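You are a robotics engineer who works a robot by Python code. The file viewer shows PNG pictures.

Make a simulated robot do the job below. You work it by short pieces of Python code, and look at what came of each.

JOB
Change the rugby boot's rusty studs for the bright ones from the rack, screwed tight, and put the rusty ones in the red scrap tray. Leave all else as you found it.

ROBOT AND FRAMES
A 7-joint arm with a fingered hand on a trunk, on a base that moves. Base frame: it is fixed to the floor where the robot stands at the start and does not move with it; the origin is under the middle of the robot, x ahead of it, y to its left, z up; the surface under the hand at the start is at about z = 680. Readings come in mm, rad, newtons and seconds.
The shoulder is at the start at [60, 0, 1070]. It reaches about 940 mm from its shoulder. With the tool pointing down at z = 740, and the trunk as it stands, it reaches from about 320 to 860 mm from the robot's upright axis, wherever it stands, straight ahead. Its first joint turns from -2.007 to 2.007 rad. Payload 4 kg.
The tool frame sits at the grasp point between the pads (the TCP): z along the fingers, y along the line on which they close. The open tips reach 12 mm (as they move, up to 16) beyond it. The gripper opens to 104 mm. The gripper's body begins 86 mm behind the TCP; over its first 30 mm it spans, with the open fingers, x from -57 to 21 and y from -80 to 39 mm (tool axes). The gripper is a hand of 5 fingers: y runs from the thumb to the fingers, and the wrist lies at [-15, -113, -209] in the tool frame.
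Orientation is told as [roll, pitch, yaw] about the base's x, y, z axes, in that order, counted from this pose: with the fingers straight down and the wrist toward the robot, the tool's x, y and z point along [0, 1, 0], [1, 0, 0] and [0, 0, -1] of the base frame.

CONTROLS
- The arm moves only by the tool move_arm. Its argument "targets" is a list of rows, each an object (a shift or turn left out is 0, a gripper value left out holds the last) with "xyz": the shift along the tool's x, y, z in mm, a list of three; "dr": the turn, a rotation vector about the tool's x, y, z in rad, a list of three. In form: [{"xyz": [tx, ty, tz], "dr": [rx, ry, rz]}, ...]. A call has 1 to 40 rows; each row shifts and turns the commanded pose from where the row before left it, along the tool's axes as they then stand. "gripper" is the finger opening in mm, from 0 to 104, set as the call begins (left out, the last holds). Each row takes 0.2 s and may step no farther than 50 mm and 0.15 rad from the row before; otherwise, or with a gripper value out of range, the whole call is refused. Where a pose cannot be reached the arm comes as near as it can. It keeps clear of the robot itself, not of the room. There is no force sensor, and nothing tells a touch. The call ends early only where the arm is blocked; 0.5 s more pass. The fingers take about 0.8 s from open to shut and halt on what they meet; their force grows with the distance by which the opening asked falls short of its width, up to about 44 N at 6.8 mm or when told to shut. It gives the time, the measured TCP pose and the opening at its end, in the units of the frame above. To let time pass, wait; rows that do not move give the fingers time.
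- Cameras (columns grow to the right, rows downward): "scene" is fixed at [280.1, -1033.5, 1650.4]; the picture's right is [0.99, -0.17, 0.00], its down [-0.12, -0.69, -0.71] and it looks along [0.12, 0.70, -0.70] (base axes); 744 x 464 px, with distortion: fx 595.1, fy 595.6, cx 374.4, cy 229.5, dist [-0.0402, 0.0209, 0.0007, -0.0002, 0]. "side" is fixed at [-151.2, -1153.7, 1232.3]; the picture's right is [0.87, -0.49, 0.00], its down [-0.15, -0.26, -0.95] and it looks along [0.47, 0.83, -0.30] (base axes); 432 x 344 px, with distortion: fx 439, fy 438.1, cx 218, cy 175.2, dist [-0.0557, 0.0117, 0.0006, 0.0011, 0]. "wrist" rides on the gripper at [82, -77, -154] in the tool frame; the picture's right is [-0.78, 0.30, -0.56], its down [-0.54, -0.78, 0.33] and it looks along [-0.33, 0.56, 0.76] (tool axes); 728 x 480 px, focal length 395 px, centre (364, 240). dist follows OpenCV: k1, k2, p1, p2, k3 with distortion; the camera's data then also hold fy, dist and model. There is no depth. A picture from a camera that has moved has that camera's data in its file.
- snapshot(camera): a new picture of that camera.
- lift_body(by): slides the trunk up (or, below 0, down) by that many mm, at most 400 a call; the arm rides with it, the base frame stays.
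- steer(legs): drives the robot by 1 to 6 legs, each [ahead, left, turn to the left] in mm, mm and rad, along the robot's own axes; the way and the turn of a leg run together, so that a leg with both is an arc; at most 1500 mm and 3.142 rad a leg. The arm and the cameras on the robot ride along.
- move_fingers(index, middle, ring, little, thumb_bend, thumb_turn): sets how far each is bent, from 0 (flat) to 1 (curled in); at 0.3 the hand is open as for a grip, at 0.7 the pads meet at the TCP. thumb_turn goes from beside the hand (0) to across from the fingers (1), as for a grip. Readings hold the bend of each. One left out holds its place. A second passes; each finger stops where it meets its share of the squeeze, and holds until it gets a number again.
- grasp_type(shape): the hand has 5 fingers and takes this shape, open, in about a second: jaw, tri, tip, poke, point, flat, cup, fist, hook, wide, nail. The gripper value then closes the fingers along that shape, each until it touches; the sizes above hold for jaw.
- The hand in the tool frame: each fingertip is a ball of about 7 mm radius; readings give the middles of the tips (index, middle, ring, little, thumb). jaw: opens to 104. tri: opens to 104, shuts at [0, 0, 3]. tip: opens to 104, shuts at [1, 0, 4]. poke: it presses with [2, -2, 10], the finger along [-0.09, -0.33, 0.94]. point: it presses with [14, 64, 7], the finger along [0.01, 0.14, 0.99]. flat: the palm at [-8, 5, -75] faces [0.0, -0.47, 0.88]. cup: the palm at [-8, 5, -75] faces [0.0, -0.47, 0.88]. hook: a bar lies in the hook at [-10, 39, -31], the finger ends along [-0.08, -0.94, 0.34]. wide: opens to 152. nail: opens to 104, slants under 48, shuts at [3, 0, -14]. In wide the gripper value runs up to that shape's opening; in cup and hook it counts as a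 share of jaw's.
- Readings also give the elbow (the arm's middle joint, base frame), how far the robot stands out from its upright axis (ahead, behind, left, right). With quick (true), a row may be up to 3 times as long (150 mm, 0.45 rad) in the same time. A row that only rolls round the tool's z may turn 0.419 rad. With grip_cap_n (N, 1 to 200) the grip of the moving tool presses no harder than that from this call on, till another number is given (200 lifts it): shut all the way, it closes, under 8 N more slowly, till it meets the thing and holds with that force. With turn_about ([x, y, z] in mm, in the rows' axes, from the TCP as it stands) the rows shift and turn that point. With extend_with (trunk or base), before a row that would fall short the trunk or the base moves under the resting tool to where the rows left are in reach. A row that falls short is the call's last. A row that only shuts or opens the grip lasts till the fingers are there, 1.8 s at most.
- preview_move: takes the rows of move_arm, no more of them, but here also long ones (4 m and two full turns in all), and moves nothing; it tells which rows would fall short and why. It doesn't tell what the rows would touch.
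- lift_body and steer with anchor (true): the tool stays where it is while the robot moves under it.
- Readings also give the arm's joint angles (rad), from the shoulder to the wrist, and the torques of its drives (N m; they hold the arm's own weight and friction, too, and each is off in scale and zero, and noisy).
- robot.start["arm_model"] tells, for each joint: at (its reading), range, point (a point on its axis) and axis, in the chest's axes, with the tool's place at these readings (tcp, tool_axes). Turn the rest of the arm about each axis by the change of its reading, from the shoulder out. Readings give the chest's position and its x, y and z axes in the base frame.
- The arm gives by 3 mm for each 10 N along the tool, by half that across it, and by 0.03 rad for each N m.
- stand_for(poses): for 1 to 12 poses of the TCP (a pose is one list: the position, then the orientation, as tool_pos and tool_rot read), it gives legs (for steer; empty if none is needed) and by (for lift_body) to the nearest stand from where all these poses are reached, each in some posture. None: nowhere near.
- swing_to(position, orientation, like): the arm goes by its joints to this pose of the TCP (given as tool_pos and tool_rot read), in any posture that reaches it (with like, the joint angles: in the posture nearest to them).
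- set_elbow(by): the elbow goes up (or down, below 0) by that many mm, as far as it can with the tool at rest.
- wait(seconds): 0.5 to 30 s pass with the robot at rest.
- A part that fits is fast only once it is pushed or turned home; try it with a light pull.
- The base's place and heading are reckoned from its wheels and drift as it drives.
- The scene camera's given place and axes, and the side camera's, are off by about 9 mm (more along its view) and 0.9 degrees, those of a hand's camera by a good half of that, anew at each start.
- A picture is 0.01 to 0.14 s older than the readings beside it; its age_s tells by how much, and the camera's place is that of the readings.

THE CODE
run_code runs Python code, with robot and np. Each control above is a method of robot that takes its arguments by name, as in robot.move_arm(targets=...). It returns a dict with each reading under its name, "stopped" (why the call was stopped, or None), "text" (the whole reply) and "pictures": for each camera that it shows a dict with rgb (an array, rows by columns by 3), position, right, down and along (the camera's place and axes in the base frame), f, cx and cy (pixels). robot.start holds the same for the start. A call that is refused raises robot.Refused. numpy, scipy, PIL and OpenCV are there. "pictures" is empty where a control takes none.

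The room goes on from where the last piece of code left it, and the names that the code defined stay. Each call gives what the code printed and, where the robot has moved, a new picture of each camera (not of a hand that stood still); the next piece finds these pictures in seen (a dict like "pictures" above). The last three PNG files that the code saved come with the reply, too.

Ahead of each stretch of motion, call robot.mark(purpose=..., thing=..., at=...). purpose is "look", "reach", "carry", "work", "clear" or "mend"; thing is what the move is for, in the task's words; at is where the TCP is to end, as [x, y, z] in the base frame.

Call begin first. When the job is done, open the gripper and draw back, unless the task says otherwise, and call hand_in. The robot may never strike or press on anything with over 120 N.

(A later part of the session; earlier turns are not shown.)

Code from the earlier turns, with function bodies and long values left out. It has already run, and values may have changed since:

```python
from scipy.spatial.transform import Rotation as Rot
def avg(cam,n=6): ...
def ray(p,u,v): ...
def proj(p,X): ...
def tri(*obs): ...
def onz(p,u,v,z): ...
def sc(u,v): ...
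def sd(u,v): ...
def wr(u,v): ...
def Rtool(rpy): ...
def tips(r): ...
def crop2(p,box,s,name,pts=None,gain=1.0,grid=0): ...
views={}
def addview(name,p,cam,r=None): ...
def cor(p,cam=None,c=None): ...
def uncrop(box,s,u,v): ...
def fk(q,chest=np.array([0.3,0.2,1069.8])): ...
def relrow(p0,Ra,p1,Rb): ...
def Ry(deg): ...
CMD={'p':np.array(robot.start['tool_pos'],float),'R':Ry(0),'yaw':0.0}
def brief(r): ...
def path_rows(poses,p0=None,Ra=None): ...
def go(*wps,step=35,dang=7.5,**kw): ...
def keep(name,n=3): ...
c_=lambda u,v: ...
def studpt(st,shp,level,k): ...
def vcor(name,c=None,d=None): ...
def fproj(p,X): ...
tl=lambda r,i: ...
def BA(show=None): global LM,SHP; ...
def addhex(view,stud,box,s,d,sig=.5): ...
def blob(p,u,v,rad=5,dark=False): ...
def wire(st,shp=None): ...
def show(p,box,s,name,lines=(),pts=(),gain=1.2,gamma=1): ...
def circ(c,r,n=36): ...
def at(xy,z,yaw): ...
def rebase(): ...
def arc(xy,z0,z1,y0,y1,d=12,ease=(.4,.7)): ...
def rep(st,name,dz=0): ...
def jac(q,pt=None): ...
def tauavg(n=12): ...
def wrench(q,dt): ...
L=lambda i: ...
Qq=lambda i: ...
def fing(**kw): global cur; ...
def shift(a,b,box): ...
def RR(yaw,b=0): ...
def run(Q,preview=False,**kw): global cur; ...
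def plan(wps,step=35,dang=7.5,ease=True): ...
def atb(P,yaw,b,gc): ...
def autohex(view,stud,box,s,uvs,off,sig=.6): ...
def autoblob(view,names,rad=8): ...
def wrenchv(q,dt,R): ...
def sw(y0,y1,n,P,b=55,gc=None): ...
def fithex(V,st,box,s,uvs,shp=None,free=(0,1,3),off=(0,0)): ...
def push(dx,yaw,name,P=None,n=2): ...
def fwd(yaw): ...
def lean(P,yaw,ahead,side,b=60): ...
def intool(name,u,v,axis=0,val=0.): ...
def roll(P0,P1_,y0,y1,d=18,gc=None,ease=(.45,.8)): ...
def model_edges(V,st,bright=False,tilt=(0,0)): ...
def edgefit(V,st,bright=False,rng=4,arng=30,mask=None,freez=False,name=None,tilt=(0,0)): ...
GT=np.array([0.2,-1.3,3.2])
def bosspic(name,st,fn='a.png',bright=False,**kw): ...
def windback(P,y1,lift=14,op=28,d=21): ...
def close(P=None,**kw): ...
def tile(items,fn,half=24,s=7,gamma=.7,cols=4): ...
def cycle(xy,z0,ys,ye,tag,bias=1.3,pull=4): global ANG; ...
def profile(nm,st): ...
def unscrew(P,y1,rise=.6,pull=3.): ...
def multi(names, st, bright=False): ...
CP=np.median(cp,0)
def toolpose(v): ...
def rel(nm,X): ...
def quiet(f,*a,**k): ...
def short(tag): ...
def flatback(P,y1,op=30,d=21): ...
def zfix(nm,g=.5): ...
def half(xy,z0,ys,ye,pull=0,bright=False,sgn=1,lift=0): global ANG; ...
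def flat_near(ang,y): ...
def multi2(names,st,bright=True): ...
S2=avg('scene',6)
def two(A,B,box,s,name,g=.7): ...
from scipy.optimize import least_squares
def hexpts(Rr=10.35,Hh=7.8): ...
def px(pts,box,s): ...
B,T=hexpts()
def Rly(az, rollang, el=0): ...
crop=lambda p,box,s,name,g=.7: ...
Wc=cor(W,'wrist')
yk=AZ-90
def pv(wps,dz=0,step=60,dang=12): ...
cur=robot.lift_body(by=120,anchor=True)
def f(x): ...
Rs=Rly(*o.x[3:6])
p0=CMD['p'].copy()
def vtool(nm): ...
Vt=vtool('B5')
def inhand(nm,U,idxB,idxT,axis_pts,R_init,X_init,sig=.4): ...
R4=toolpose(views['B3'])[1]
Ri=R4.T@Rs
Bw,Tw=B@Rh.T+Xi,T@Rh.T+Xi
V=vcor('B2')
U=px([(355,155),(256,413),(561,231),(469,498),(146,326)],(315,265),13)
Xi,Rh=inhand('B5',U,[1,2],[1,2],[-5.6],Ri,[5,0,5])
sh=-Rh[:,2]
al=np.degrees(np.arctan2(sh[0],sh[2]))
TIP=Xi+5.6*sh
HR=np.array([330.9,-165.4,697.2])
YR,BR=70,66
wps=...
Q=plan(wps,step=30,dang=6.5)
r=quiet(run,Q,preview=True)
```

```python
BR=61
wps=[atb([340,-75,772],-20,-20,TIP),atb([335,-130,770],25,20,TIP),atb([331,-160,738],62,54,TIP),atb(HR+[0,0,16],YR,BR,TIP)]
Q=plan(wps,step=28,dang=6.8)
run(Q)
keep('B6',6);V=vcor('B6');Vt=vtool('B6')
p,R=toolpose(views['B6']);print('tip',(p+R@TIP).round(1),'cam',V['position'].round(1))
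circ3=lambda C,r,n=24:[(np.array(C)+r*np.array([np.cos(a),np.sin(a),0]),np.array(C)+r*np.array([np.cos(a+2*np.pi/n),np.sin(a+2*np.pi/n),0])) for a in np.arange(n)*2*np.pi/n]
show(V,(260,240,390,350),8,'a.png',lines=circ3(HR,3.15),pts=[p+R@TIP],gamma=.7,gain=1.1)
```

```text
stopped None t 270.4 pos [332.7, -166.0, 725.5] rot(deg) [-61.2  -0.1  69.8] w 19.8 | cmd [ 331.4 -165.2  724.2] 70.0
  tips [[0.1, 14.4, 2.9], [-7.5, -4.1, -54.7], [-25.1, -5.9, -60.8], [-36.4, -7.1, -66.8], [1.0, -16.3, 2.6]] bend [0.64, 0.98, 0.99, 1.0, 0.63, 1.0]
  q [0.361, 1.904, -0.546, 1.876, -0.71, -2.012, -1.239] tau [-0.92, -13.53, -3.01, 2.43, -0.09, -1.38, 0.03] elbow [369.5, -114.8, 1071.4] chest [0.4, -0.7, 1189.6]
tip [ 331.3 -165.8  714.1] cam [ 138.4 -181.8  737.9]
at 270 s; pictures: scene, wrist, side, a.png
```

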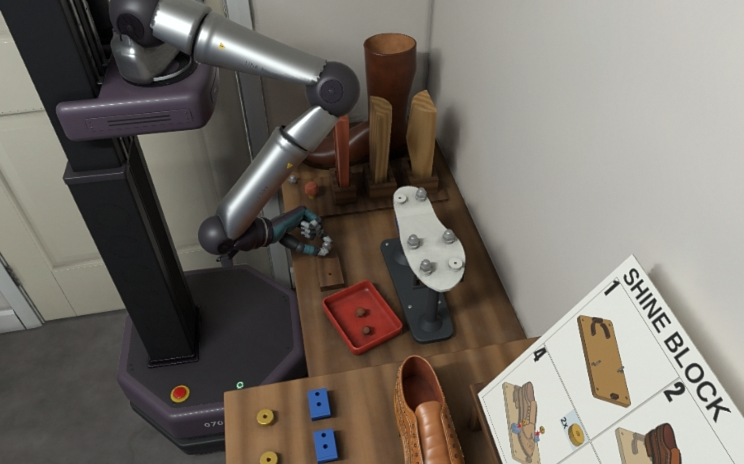

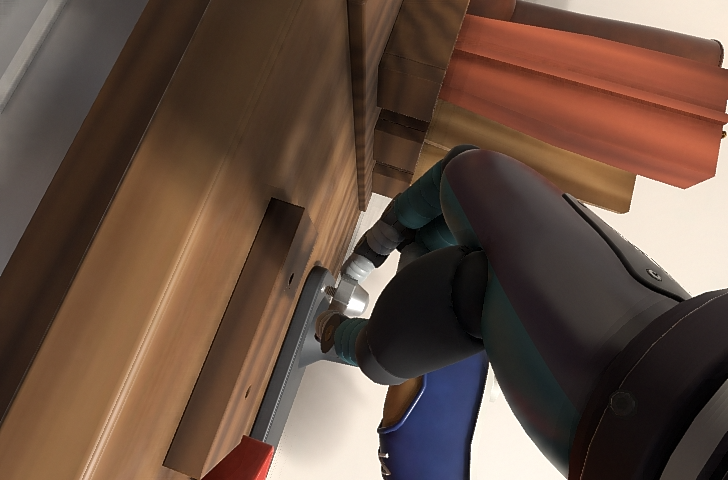

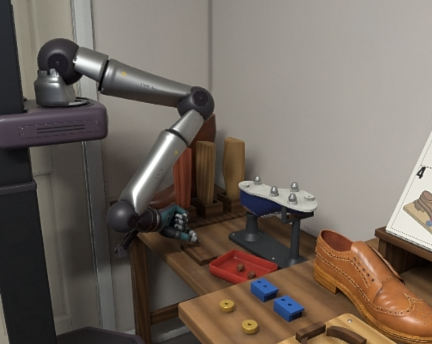

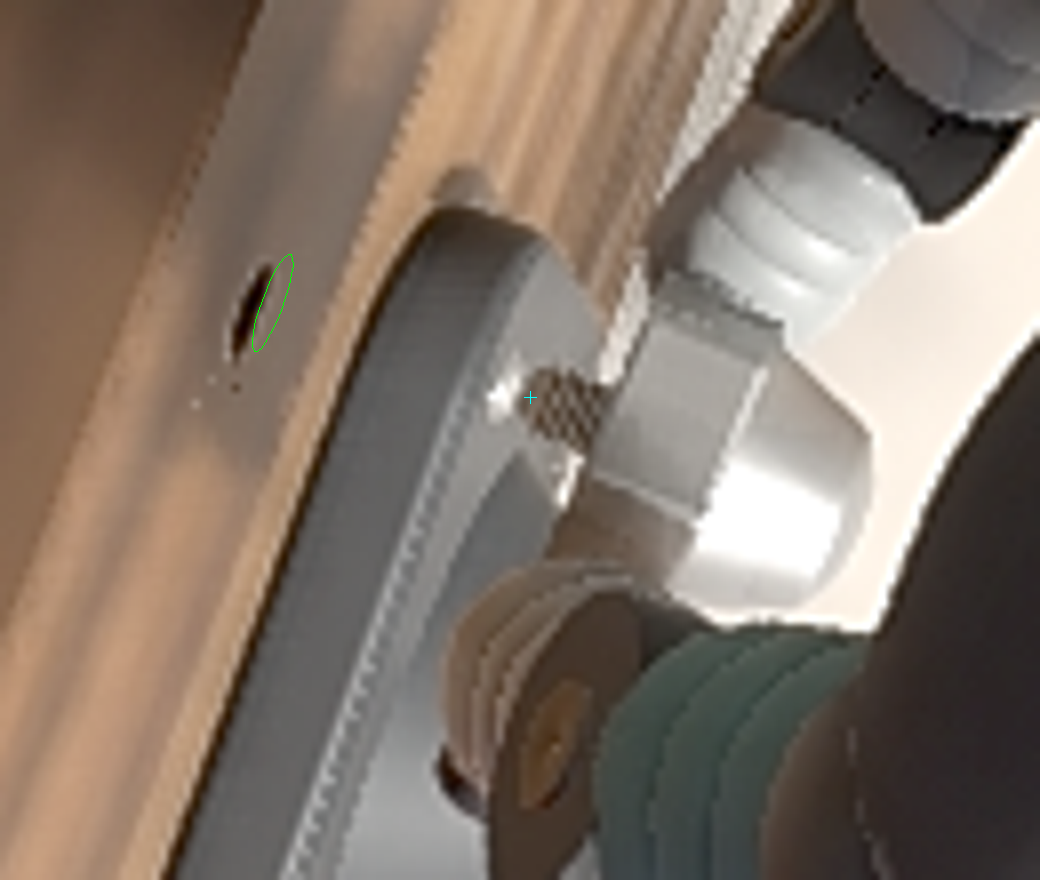

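```python
def dark(p,c,r=9,frac=.5):
    I=p['rgb'].astype(float).mean(2);x0,y0=int(round(c[0]))-r,int(round(c[1]))-r;A=I[y0:y0+2*r+1,x0:x0+2*r+1]
    bg=np.median(np.r_[A[0],A[-1],A[:,0],A[:,-1]]);w=np.clip((bg-A)/(bg-A.min())-.25,0,frac)
    yy,xx=np.mgrid[:A.shape[0],:A.shape[1]];return np.array([(w*xx).sum()/w.sum()+x0,(w*yy).sum()/w.sum()+y0])
h1=dark(V,(291,279));h2=dark(V,(247,392),7);print(h1,h2)
obs={'B6':(h1,h2),'B4':(dark(vcor('B4'),(628,213),10),dark(vcor('B4'),(714,172),10)),'B3':(dark(vcor('B3'),(626,216),10),dark(vcor('B3'),(711,175),10))}
for i in (0,1): print(i,tri(*[(vcor(k),*obs[k][i]) for k in obs]))
print('H2 with W',tri(*[(vcor(k),*obs[k][1]) for k in obs],(Wc,*px((338,310),(35,130),14))))
S3=avg('scene',12);Sc=cor(S3,'scene');D3=avg('side',8);Dc=cor(D3,'side')
ax=[(p+R@TIP-[0,0,17],p+R@(Xi-18*sh))]
show(Sc,(305,228,350,290),16,'s.png',pts=[HR,[333,-220.8,697.2],p+R@TIP,p+R@(Xi-18*sh)],gamma=.7)
show(Dc,(175,222,215,262),20,'d.png',pts=[HR,[333,-220.8,697.2],p+R@TIP,p+R@(Xi-18*sh)],gamma=.7)
show(Vt,(315,265,385,335),13,'a.png',gamma=.8,gain=1.0)
```

```text
[290.72896622 278.58915046] [246.92248361 392.59082144]
0 (array([ 331.6, -166.6,  696.2]), [0.3, 0.4, 0.6])
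1 (array([ 333.6, -222.5,  695.9]), [0.3, 0.5, 0.6])
H2 with W (array([ 333.1, -221.6,  696.6]), [1.0, 0.4, 0.6, 1.0])
at 270 s; pictures: s.png, d.png, a.png
```

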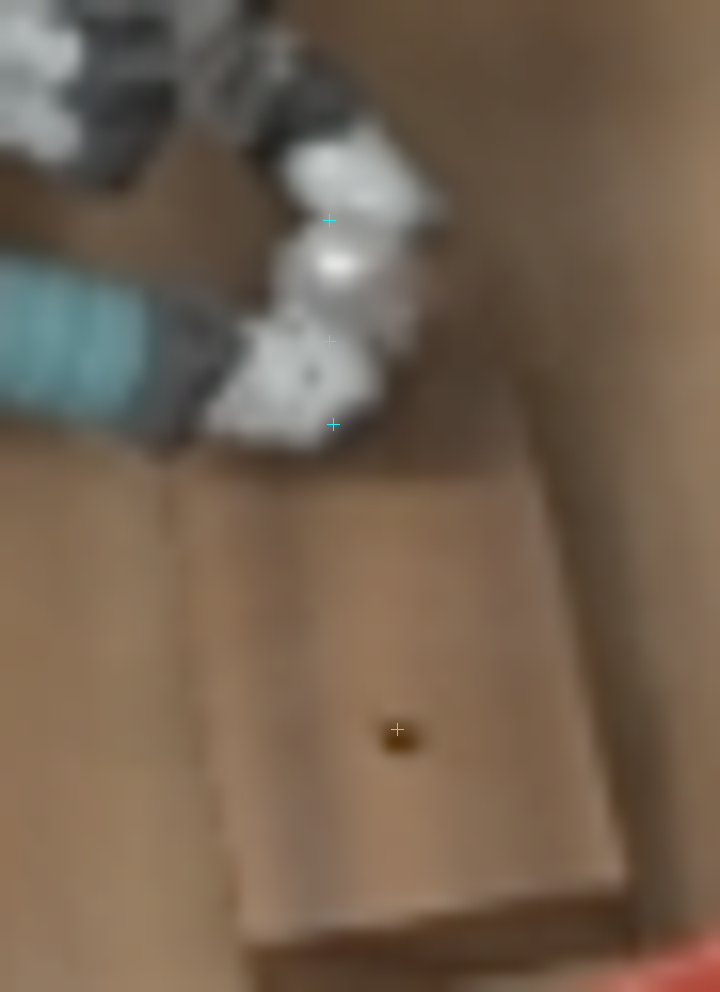

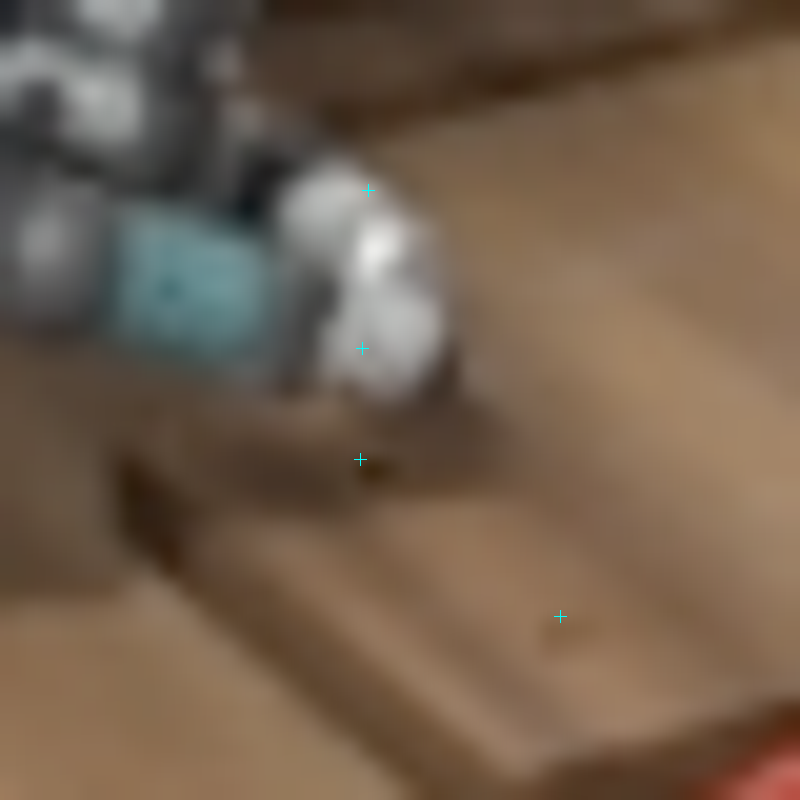

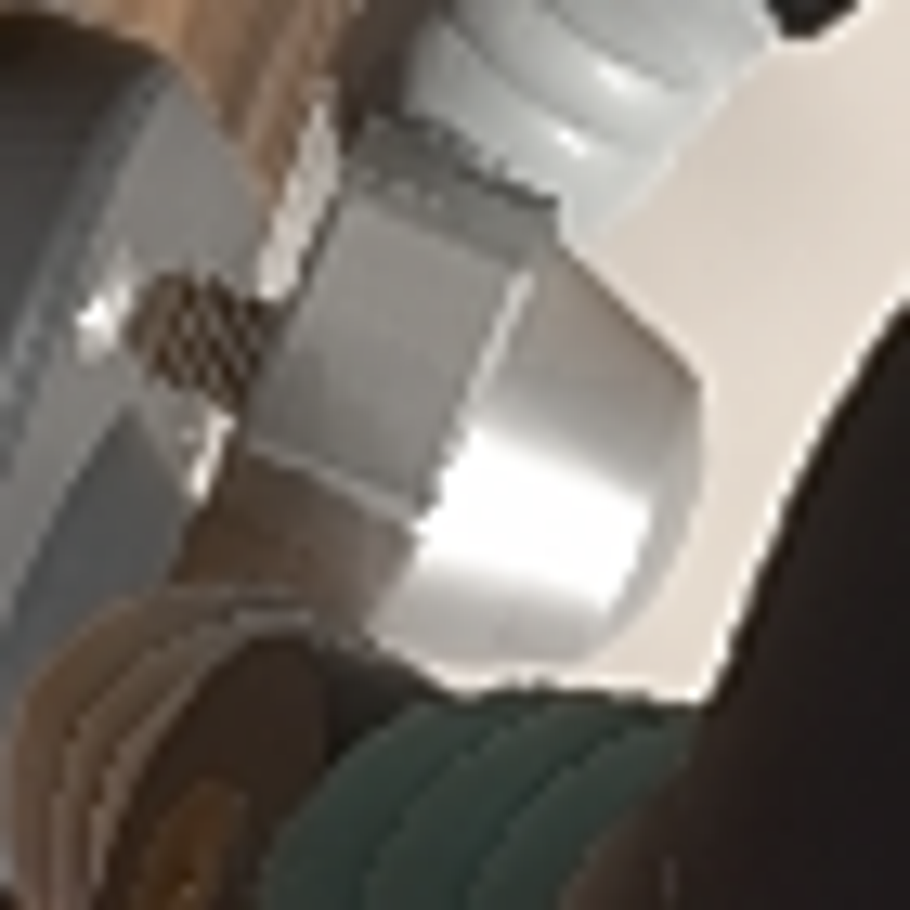

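```python
U=px([(372,112),(338,182),(242,443),(557,198),(535,262),(428,528),(120,315)],(315,265),13)
Xi,Rh=inhand('B6',U,[0,1,2],[0,1,2],[-5.6],Rh,Xi,sig=.6);sh=-Rh[:,2];print('alpha',np.degrees(np.arctan2(sh[0],sh[2])),'side',np.degrees(np.arcsin(sh[1])))
TIP=Xi+5.6*sh;tw=p+R@TIP;print(TIP.round(1),'tip world',tw.round(1),'axis',(R@sh).round(3),'p',p.round(1))
print('corner az',np.degrees(np.arctan2(*(R@Rh@B[0])[[1,0]])))
# hole in this view, depth from the two holes' spacing
o1,d1=ray(V,*h1);o2,d2=ray(V,*h2)
for z in (695.5,696,696.5):
    a,b=onz(V,*h1,z),onz(V,*h2,z);print(z,a,b,np.linalg.norm(a-b).round(1))
for k in('B3','B4'):
    a,b=onz(vcor(k),*obs[k][0],696.2),onz(vcor(k),*obs[k][1],696.2);print(k,a,b,np.linalg.norm(a-b).round(1))
# scene: hole 1 from the earlier picture, stud from this one
g1=dark(S2,fproj(Sc,HR),3);g2=dark(S2,fproj(Sc,[333,-220.8,697.2]),3);print(g1,g2,onz(Sc,*g1,696.2),onz(Sc,*g2,696.2))
Bw,Tw=(B@Rh.T+Xi)@R.T+p,(T@Rh.T+Xi)@R.T+p
show(Sc,(315,232,340,262),32,'s.png',lines=[(Bw[k],Bw[(k+1)%6]) for k in range(6)]+[(Tw[k],Tw[(k+1)%6]) for k in range(6)]+circ3(p+R@(Xi-16.5*sh),5.3),gamma=.7)
```

```text
cost 3.5 underside [5.1 0.1 3.7] hex mid [1.4 0.1 2.2] s [0.922 0.009 0.387] sd [0.51 0.63 1.12 0.02 0.03 0.02]
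alpha 67.23883349122379 side 0.5080743048366425
[10.3  0.1  5.9] tip world [ 332.  -165.5  713.2] axis [-0.096  0.046 -0.994] p [ 331.8 -165.5  725. ]
corner az 81.55373150410499
695.5 [ 333.6 -166.2  695.5] [ 334.3 -222.5  695.5] 56.3
696 [ 331.3 -166.4  696. ] [ 332. -222.  696.] 55.6
696.5 [ 329.  -166.6  696.5] [ 329.7 -221.6  696.5] 55.0
B3 [ 332.2 -167.1  696.2] [ 334.  -222.6  696.2] 55.5
B4 [ 331.1 -166.5  696.2] [ 332.9 -222.1  696.2] 55.6
[324.67304348 254.49304348] [329.65645933 273.54449761] [ 329.4 -165.6  696.2] [ 333.6 -221.4  696.2]
at 270 s; pictures: s.png
```

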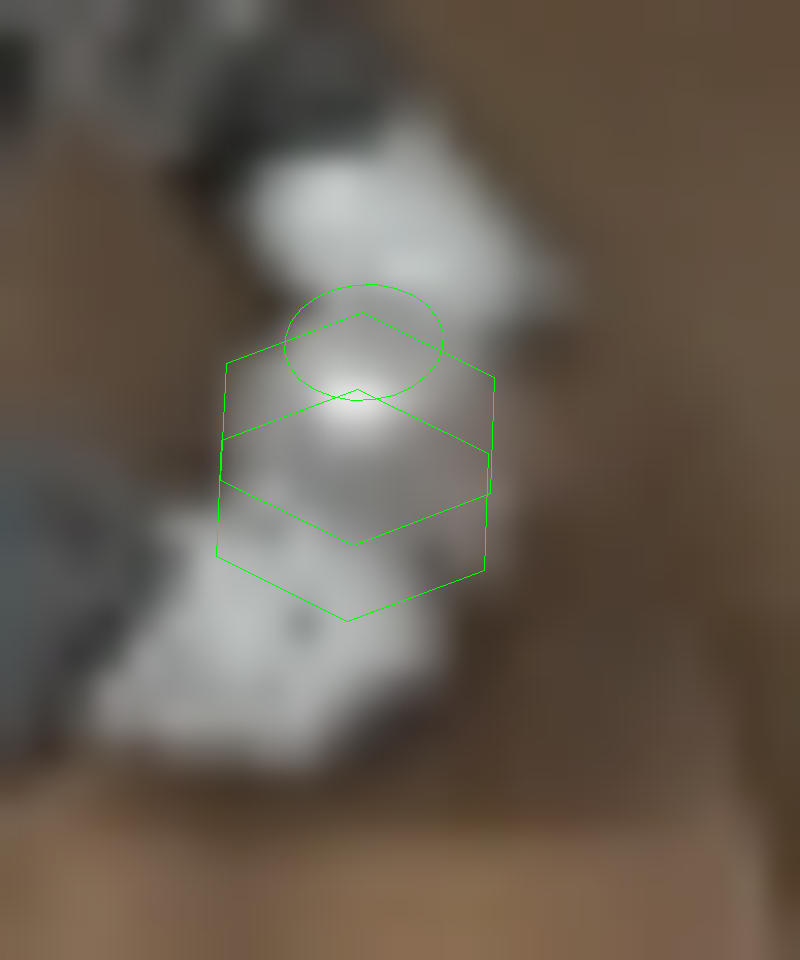

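```python
HR=np.array([331.3,-166.4,696.0])
tc=CMD['p']+CMD['R']@TIP      # commanded tip
d=HR+[0,0,2.0]-(tw+[.4,0,0]);print(d)
BR=63
run([atb(tc+d*[1,1,f],YR,b,TIP) for f,b in((.3,62),(.65,63),(.88,63),(1,63))])
keep('B7',6);V=vcor('B7');p,R=toolpose(views['B7']);tw=p+R@TIP;print('tip',tw.round(1),cur['tool_pos'],p.round(1))
show(V,(295,260,385,340),11,'a.png',lines=circ3(HR,3.15),pts=[tw],gamma=.7,gain=1.1)
```

```text
[ -1.07669899  -0.93183678 -15.17598131]
stopped None t 271.6 pos [331.1, -167.6, 709.9] rot(deg) [-63.    0.3  70. ] w 19.9 | cmd [ 329.9 -166.   709. ] 70.0
  tips [[0.9, 16.1, 2.8], [-7.5, -4.1, -54.7], [-25.1, -5.9, -60.8], [-36.4, -7.1, -66.8], [2.2, -15.4, 3.4]] bend [0.63, 0.98, 0.99, 1.0, 0.63, 1.0]
  q [0.48, 1.902, -0.489, 1.815, -0.808, -1.946, -1.349] tau [-0.25, -14.82, -2.11, 2.16, -0.19, -1.24, 0.0] elbow [356.7, -154.1, 1072.9] chest [1.5, -0.3, 1188.2]
tip [ 330.2 -167.2  697.2] [331.1, -167.6, 709.9] [ 329.6 -167.1  709.1]
at 272 s; pictures: scene, wrist, side, a.png
```

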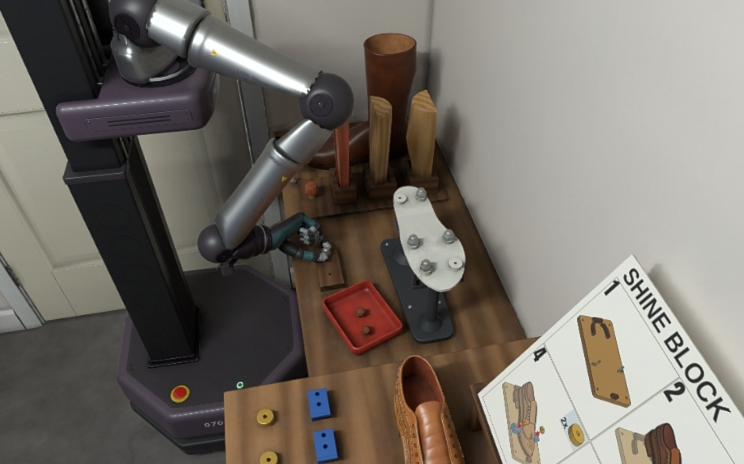

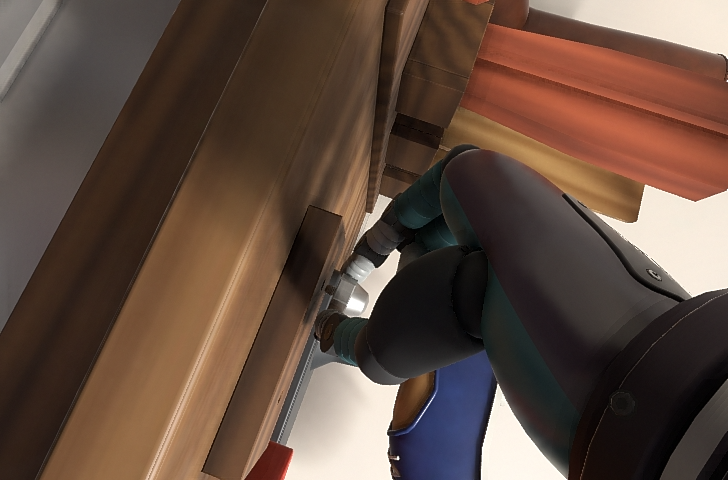

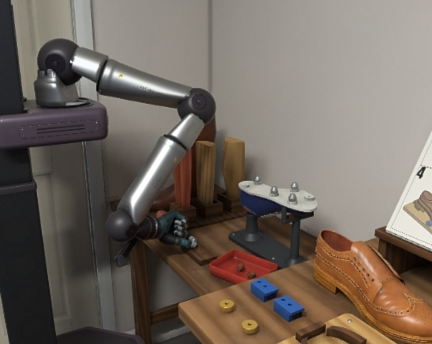

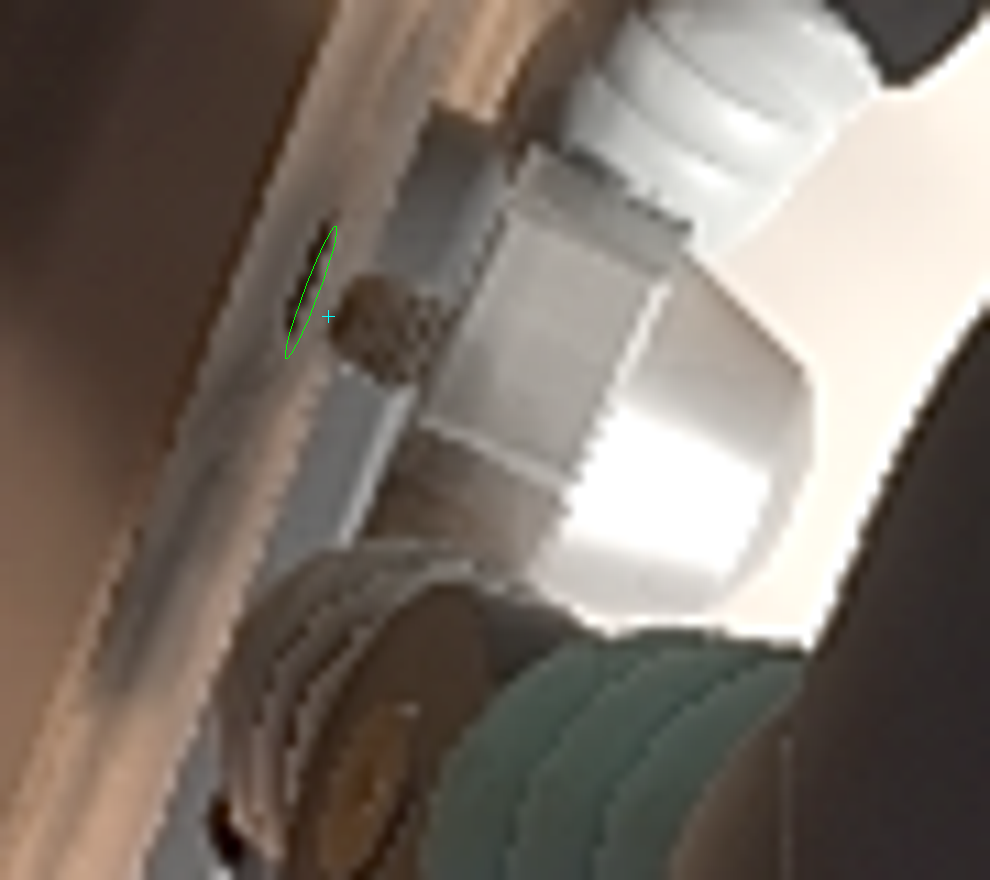

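```python
p0=CMD['p'].copy()
run([(*(p0+[.1,1.1,-.4]),YR,BR),(*(p0+[.1,1.1,-2.0]),YR,BR),(*(p0+[.1,1.1,-4.0]),YR,BR)])
keep('B8',6);V=vcor('B8');p,R=toolpose(views['B8']);tw=p+R@TIP;print('tip',tw.round(1),cur['tool_pos'],p.round(1))
show(V,(295,260,385,340),11,'a.png',gamma=.7,gain=1.1)
```

```text
stopped None t 272.7 pos [330.0, -165.8, 704.7] rot(deg) [-63.    0.3  70. ] w 19.9 | cmd [ 330.  -164.9  705. ] 70.0
  tips [[-0.8, 15.4, 3.4], [-7.5, -4.1, -54.7], [-25.1, -5.9, -60.8], [-36.4, -7.1, -66.8], [-1.0, -15.8, 2.5]] bend [0.64, 0.98, 0.99, 1.0, 0.63, 1.0]
  q [0.562, 1.876, -0.44, 1.803, -0.892, -1.876, -1.414] tau [-0.17, -14.71, -2.04, 1.93, -0.16, -0.88, 0.07] elbow [343.7, -179.9, 1083.3] chest [1.4, -0.3, 1188.5]
tip [ 329.7 -165.6  692. ] [330.0, -165.8, 704.7] [ 329.2 -165.4  703.8]
at 273 s; pictures: scene, wrist, side, a.png
```

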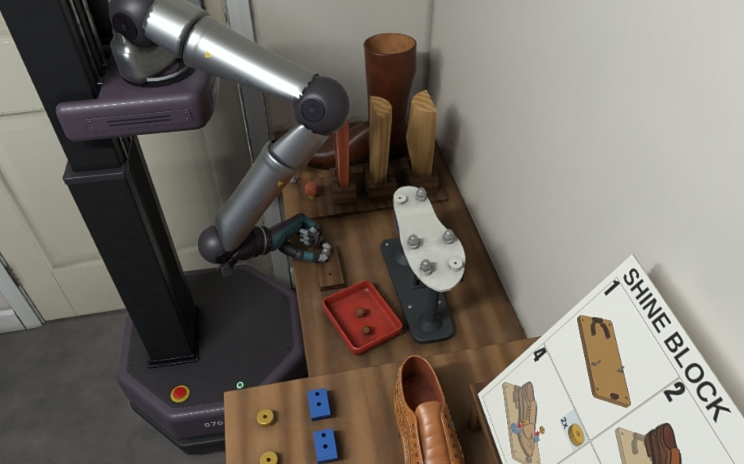

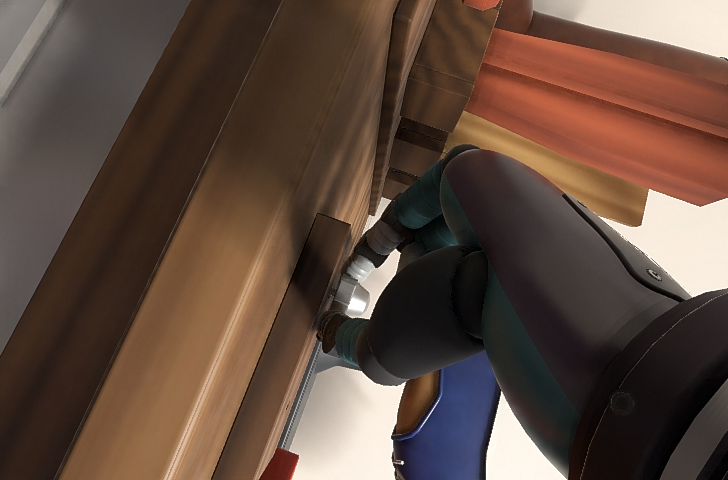

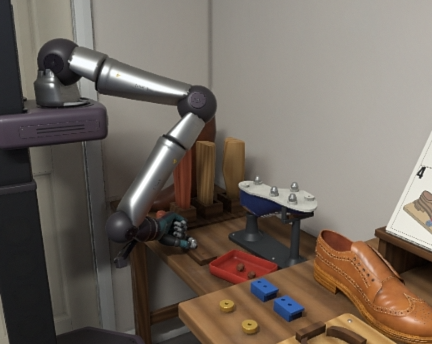

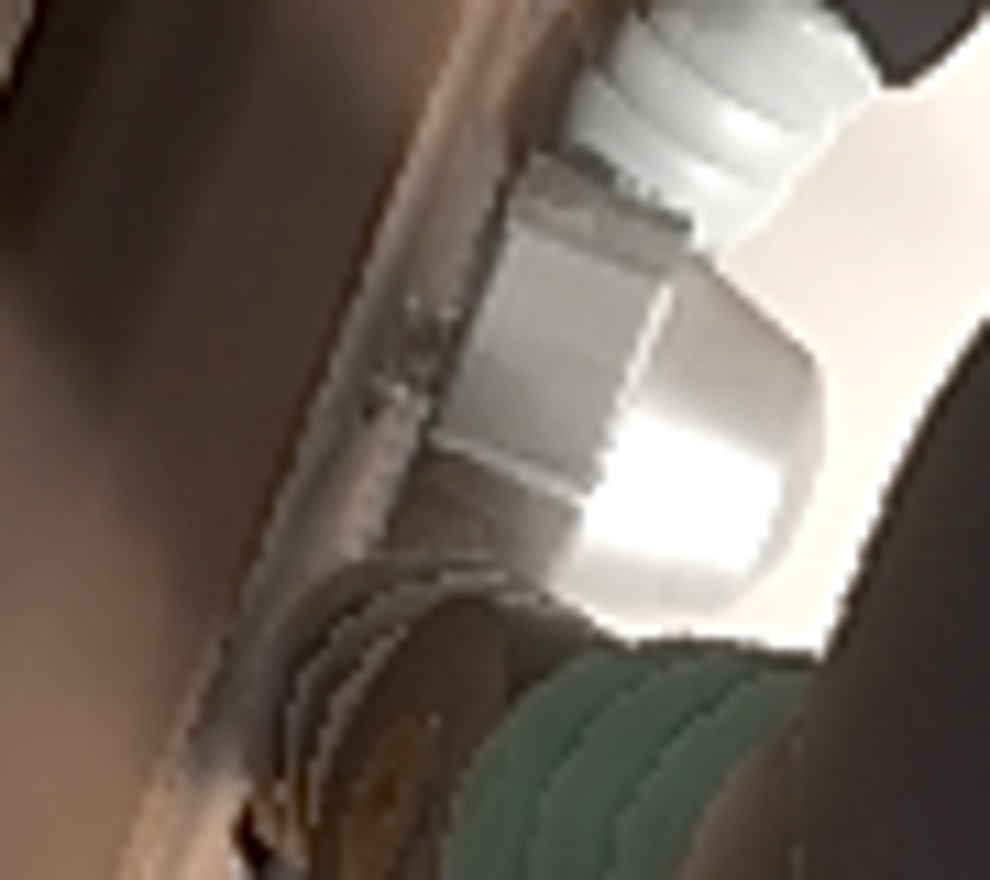

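```python
quiet(run,[(*CMD['p'],YR,BR)],gripper=32)
PR=np.array([HR[0],HR[1],HR[2]+7.2])
G0=CMD['p']+CMD['R']@GT
Q=plan([atb(G0+[0,0,6],YR+2,BR-4,GT),atb(PR+[0,0,10],90,30,GT),atb(PR+[0,0,9],111,0,GT)],step=8,dang=7.3)
r=quiet(run,Q,preview=True);print(r['text'][:200])
if r['text'].startswith('every'):
    run(Q);keep('B9',4);V=vcor('B9');h=edgefit(V,[*HR,81],True,name='b.png');print(rel('B9',h))
```

```text
every row is in reach
fingertips at the last pose, as now bent (base frame): [[324.0, -145.0, 712.0], [341.0, -166.0, 766.0], [357.0, -163.0, 773.0], [368.0, -160.0, 780.0], [339.0, -184.0, 713.0]]
stopped None t 277.1 pos [332.2, -166.3, 716.3] rot(deg) [-1.000e-01  3.000e-01  1.109e+02] w 31.1 | cmd [ 331.  -165.1  715.4] 111.0
  tips [[0.1, 22.8, 4.2], [-7.8, -3.9, -47.9], [-25.5, -7.0, -55.7], [-36.9, -8.6, -62.5], [-0.1, -24.2, 3.1]] bend [0.57, 0.93, 0.95, 0.96, 0.57, 1.0]
  q [0.014, 1.653, -0.841, 1.576, -1.724, -1.44, -0.342] tau [-0.88, -17.16, -5.27, -0.01, -0.35, -0.72, 0.03] elbow [407.6, -3.2, 1158.7] chest [1.5, 0.7, 1186.0]
edgefit [ 331.7 -167.3  696.    89.5] score 0.64
[ 0.6 -1.8 17.9]
at 277 s; pictures: scene, wrist, side, b.png
```

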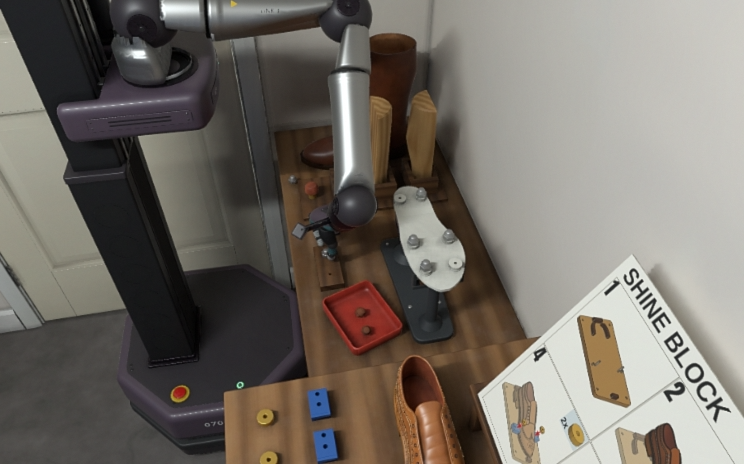

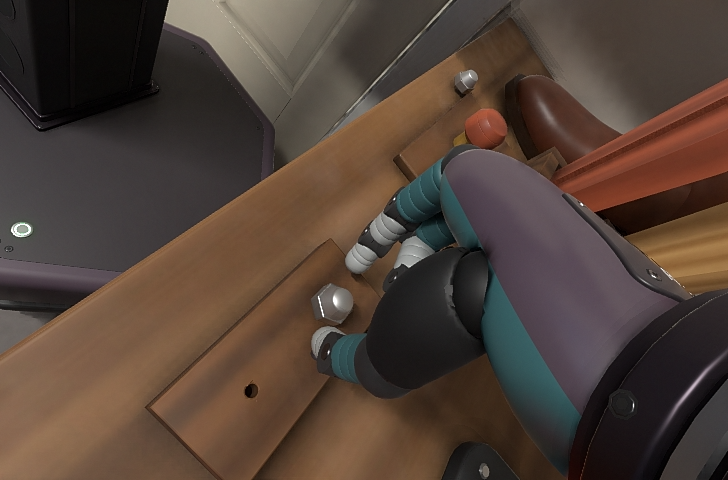

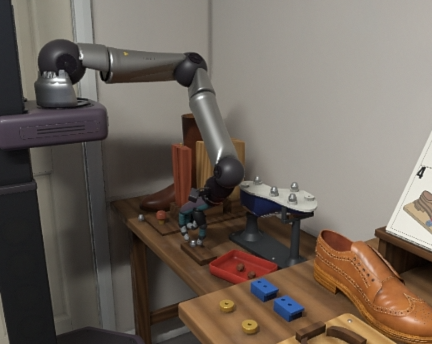

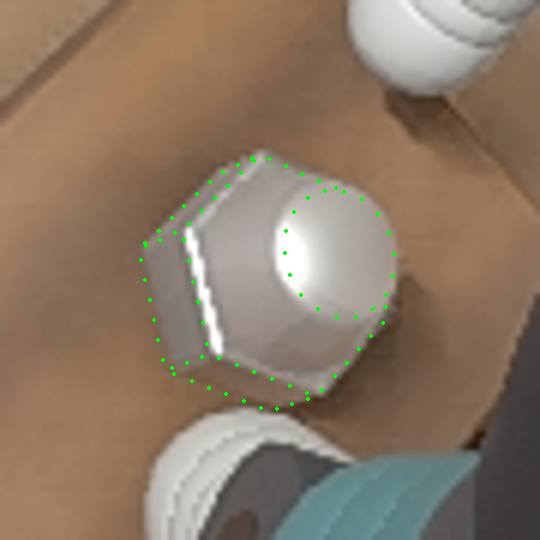

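```python
robot.mark(purpose='reach',thing='bright stud',at=[331.,-166.,707.])
rl=rel('B9',h);G0=CMD['p']+CMD['R']@GT
dd=CMD['R']@np.array([rl[0]-0.0,rl[1]+1.0,0])+[0,0,-7.9];print(dd)
run([atb(G0+dd*[1,1,.4],116,0,GT),atb(G0+dd*[1,1,.8],119,0,GT),atb(G0+dd,119,0,GT)])
keep('B10',3);h=edgefit(vcor('B10'),[*HR,h[3]],True,name='b.png');print(rel('B10',h))
rl=rel('B10',h)
if abs(rl[0])<2.2 and abs(rl[1]+1)<2.5 and 9<rl[2]<11.6:
    close(grip_cap_n=9);keep('B11',3);show(vcor('B11'),(305,255,385,345),10,'a.png',gamma=.8,gain=1.05)
```

```text
[-0.2734539  -0.96188511 -7.9       ]
stopped None t 278.0 pos [332.0, -165.4, 708.0] rot(deg) [-1.000e-01  2.000e-01  1.189e+02] w 31.1 | cmd [ 330.6 -166.1  707.5] 119.0
  tips [[0.1, 22.8, 4.2], [-7.8, -3.9, -47.9], [-25.5, -7.0, -55.7], [-36.9, -8.6, -62.5], [-0.1, -24.2, 3.1]] bend [0.57, 0.93, 0.95, 0.96, 0.57, 1.0]
  q [-0.016, 1.677, -0.85, 1.543, -1.772, -1.428, -0.407] tau [-0.73, -16.91, -4.72, -0.14, -0.22, -0.71, 0.02] elbow [406.3, 6.6, 1150.0] chest [1.4, 0.7, 1186.0]
edgefit [ 332.3 -163.8  696.    91.1] score 0.63
[-1.3 -0.5 13.4]
at 278 s; pictures: scene, wrist, side, b.png
```

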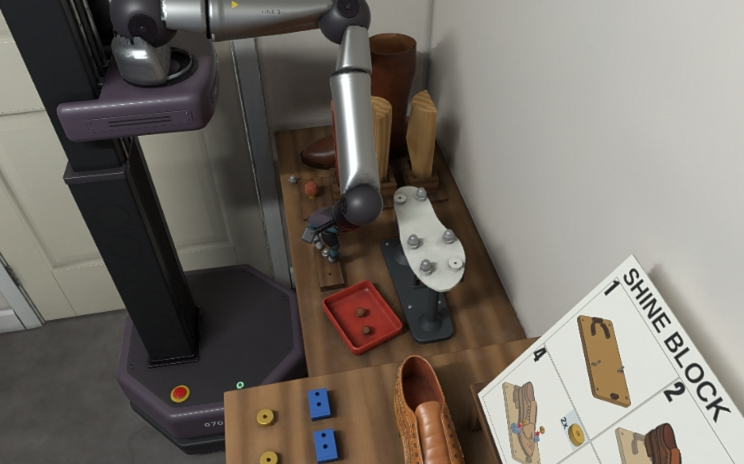

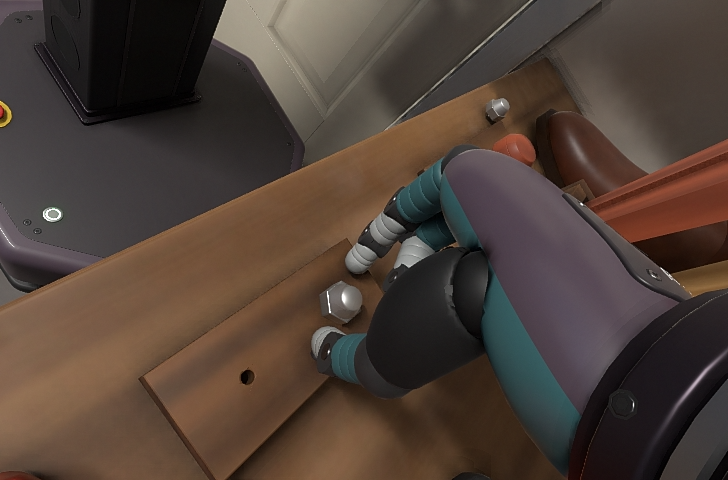

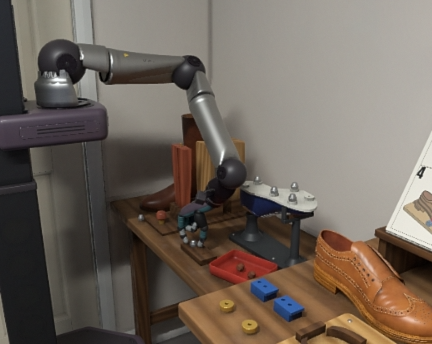

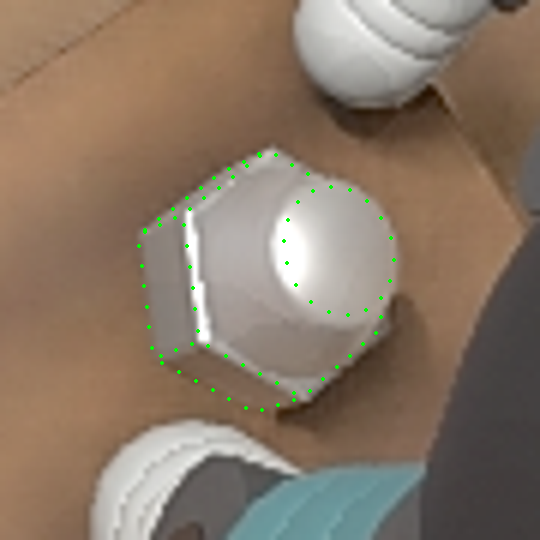

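```python
t=CMD['p']+CMD['R']@np.array([-.4,0,1.9]);quiet(run,[(*t,120,0)])
close(grip_cap_n=9);keep('B11',4);show(vcor('B11'),(305,255,385,345),10,'a.png',gamma=.8,gain=1.05)
HH=np.array([486.4,-183.1,855.6])
TIPU=np.array([0.2,-.8,15.8])
pv([(*(CMD['p']+[0,0,15]),120,0),(350,-168,790,125,0),(405,-174,880,138,0),atb(HH+[-10,0,26],148,0,TIPU),atb(HH+[0,0,10],150,0,TIPU),atb(HH,150,0,TIPU),atb(HH,0,0,TIPU),atb(HH,-145,0,TIPU)])
```

```text
stopped None t 284.0 pos [331.9, -167.4, 708.2] rot(deg) [-1.000e-01  1.000e-01  1.201e+02] w 33.4 | cmd [ 330.9 -165.9  705.6] 120.0
  tips [[-0.2, 23.1, 3.5], [-8.6, -2.7, -47.0], [-25.5, -7.0, -55.7], [-36.9, -8.6, -62.5], [-0.5, -24.6, 2.1]] bend [0.57, 0.93, 0.95, 0.96, 0.56, 1.0]
  q [-0.017, 1.681, -0.852, 1.534, -1.782, -1.429, -0.41] tau [-0.48, -15.88, -3.86, 0.35, -0.26, -0.51, 0.0] elbow [406.3, 5.0, 1150.7] chest [1.3, 0.7, 1186.0]
30 every row is in reach
at 287 s; pictures: scene, wrist, side, a.png
```

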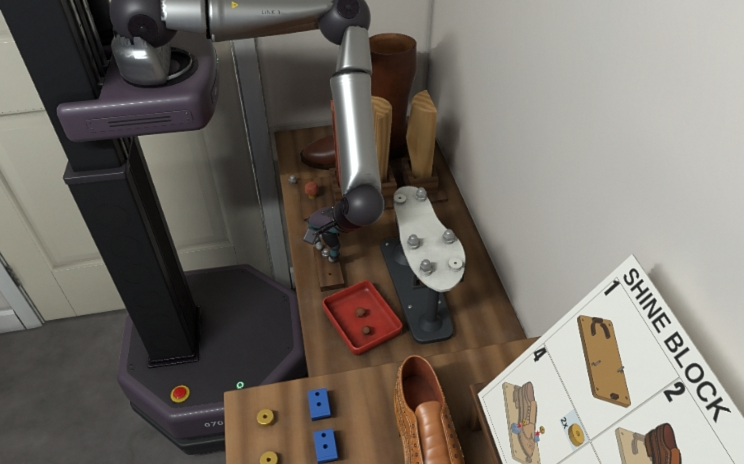

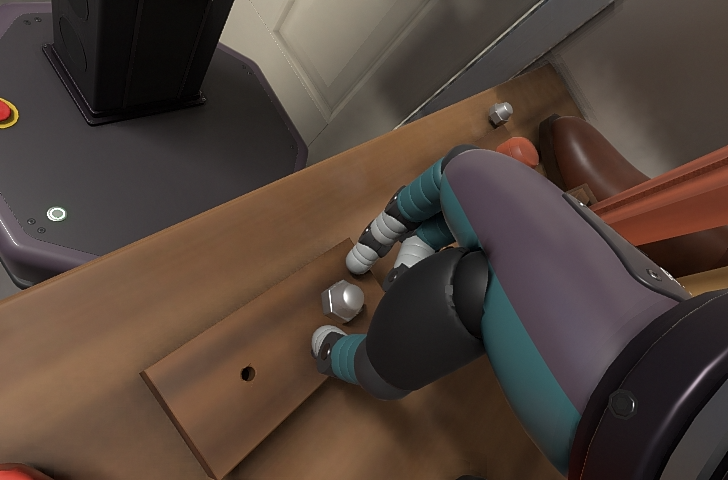

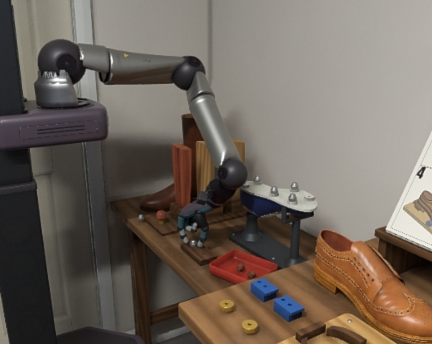

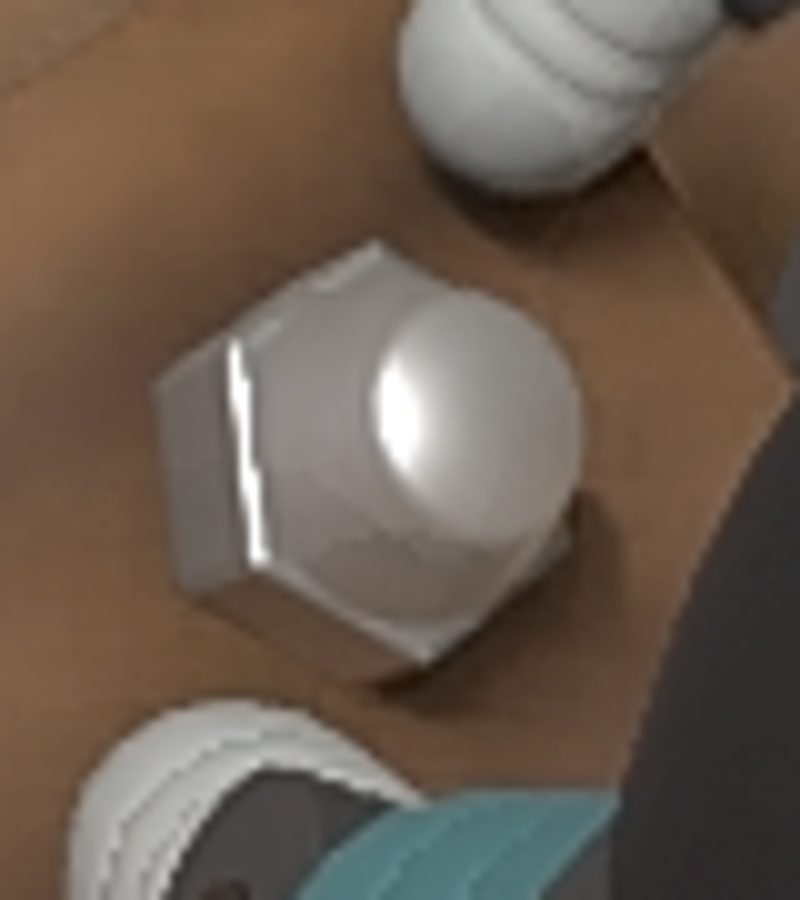

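```python
t=CMD['p']+[0,0,3.0];run([(*t,120,0),(*t,120,0)],gripper=0,grip_cap_n=9)
keep('B11',4);show(vcor('B11'),(305,255,385,345),10,'a.png',gamma=.8,gain=1.05)
```

```text
stopped None t 289.7 pos [331.7, -166.2, 709.1] rot(deg) [  0.    0.2 119.9] w 31.7 | cmd [ 330.9 -165.9  708.6] 120.0
  tips [[-0.2, 23.1, 3.5], [-8.6, -3.9, -46.5], [-25.5, -7.0, -55.7], [-36.9, -8.6, -62.5], [0.0, -23.5, 3.3]] bend [0.57, 0.93, 0.95, 0.96, 0.59, 1.0]
  q [-0.019, 1.677, -0.852, 1.541, -1.78, -1.426, -0.414] tau [-0.58, -16.96, -4.88, 0.41, -0.24, -0.74, 0.03] elbow [408.5, 7.0, 1150.5] chest [1.4, 0.7, 1185.9]
at 292 s; pictures: scene, wrist, side, a.png
```

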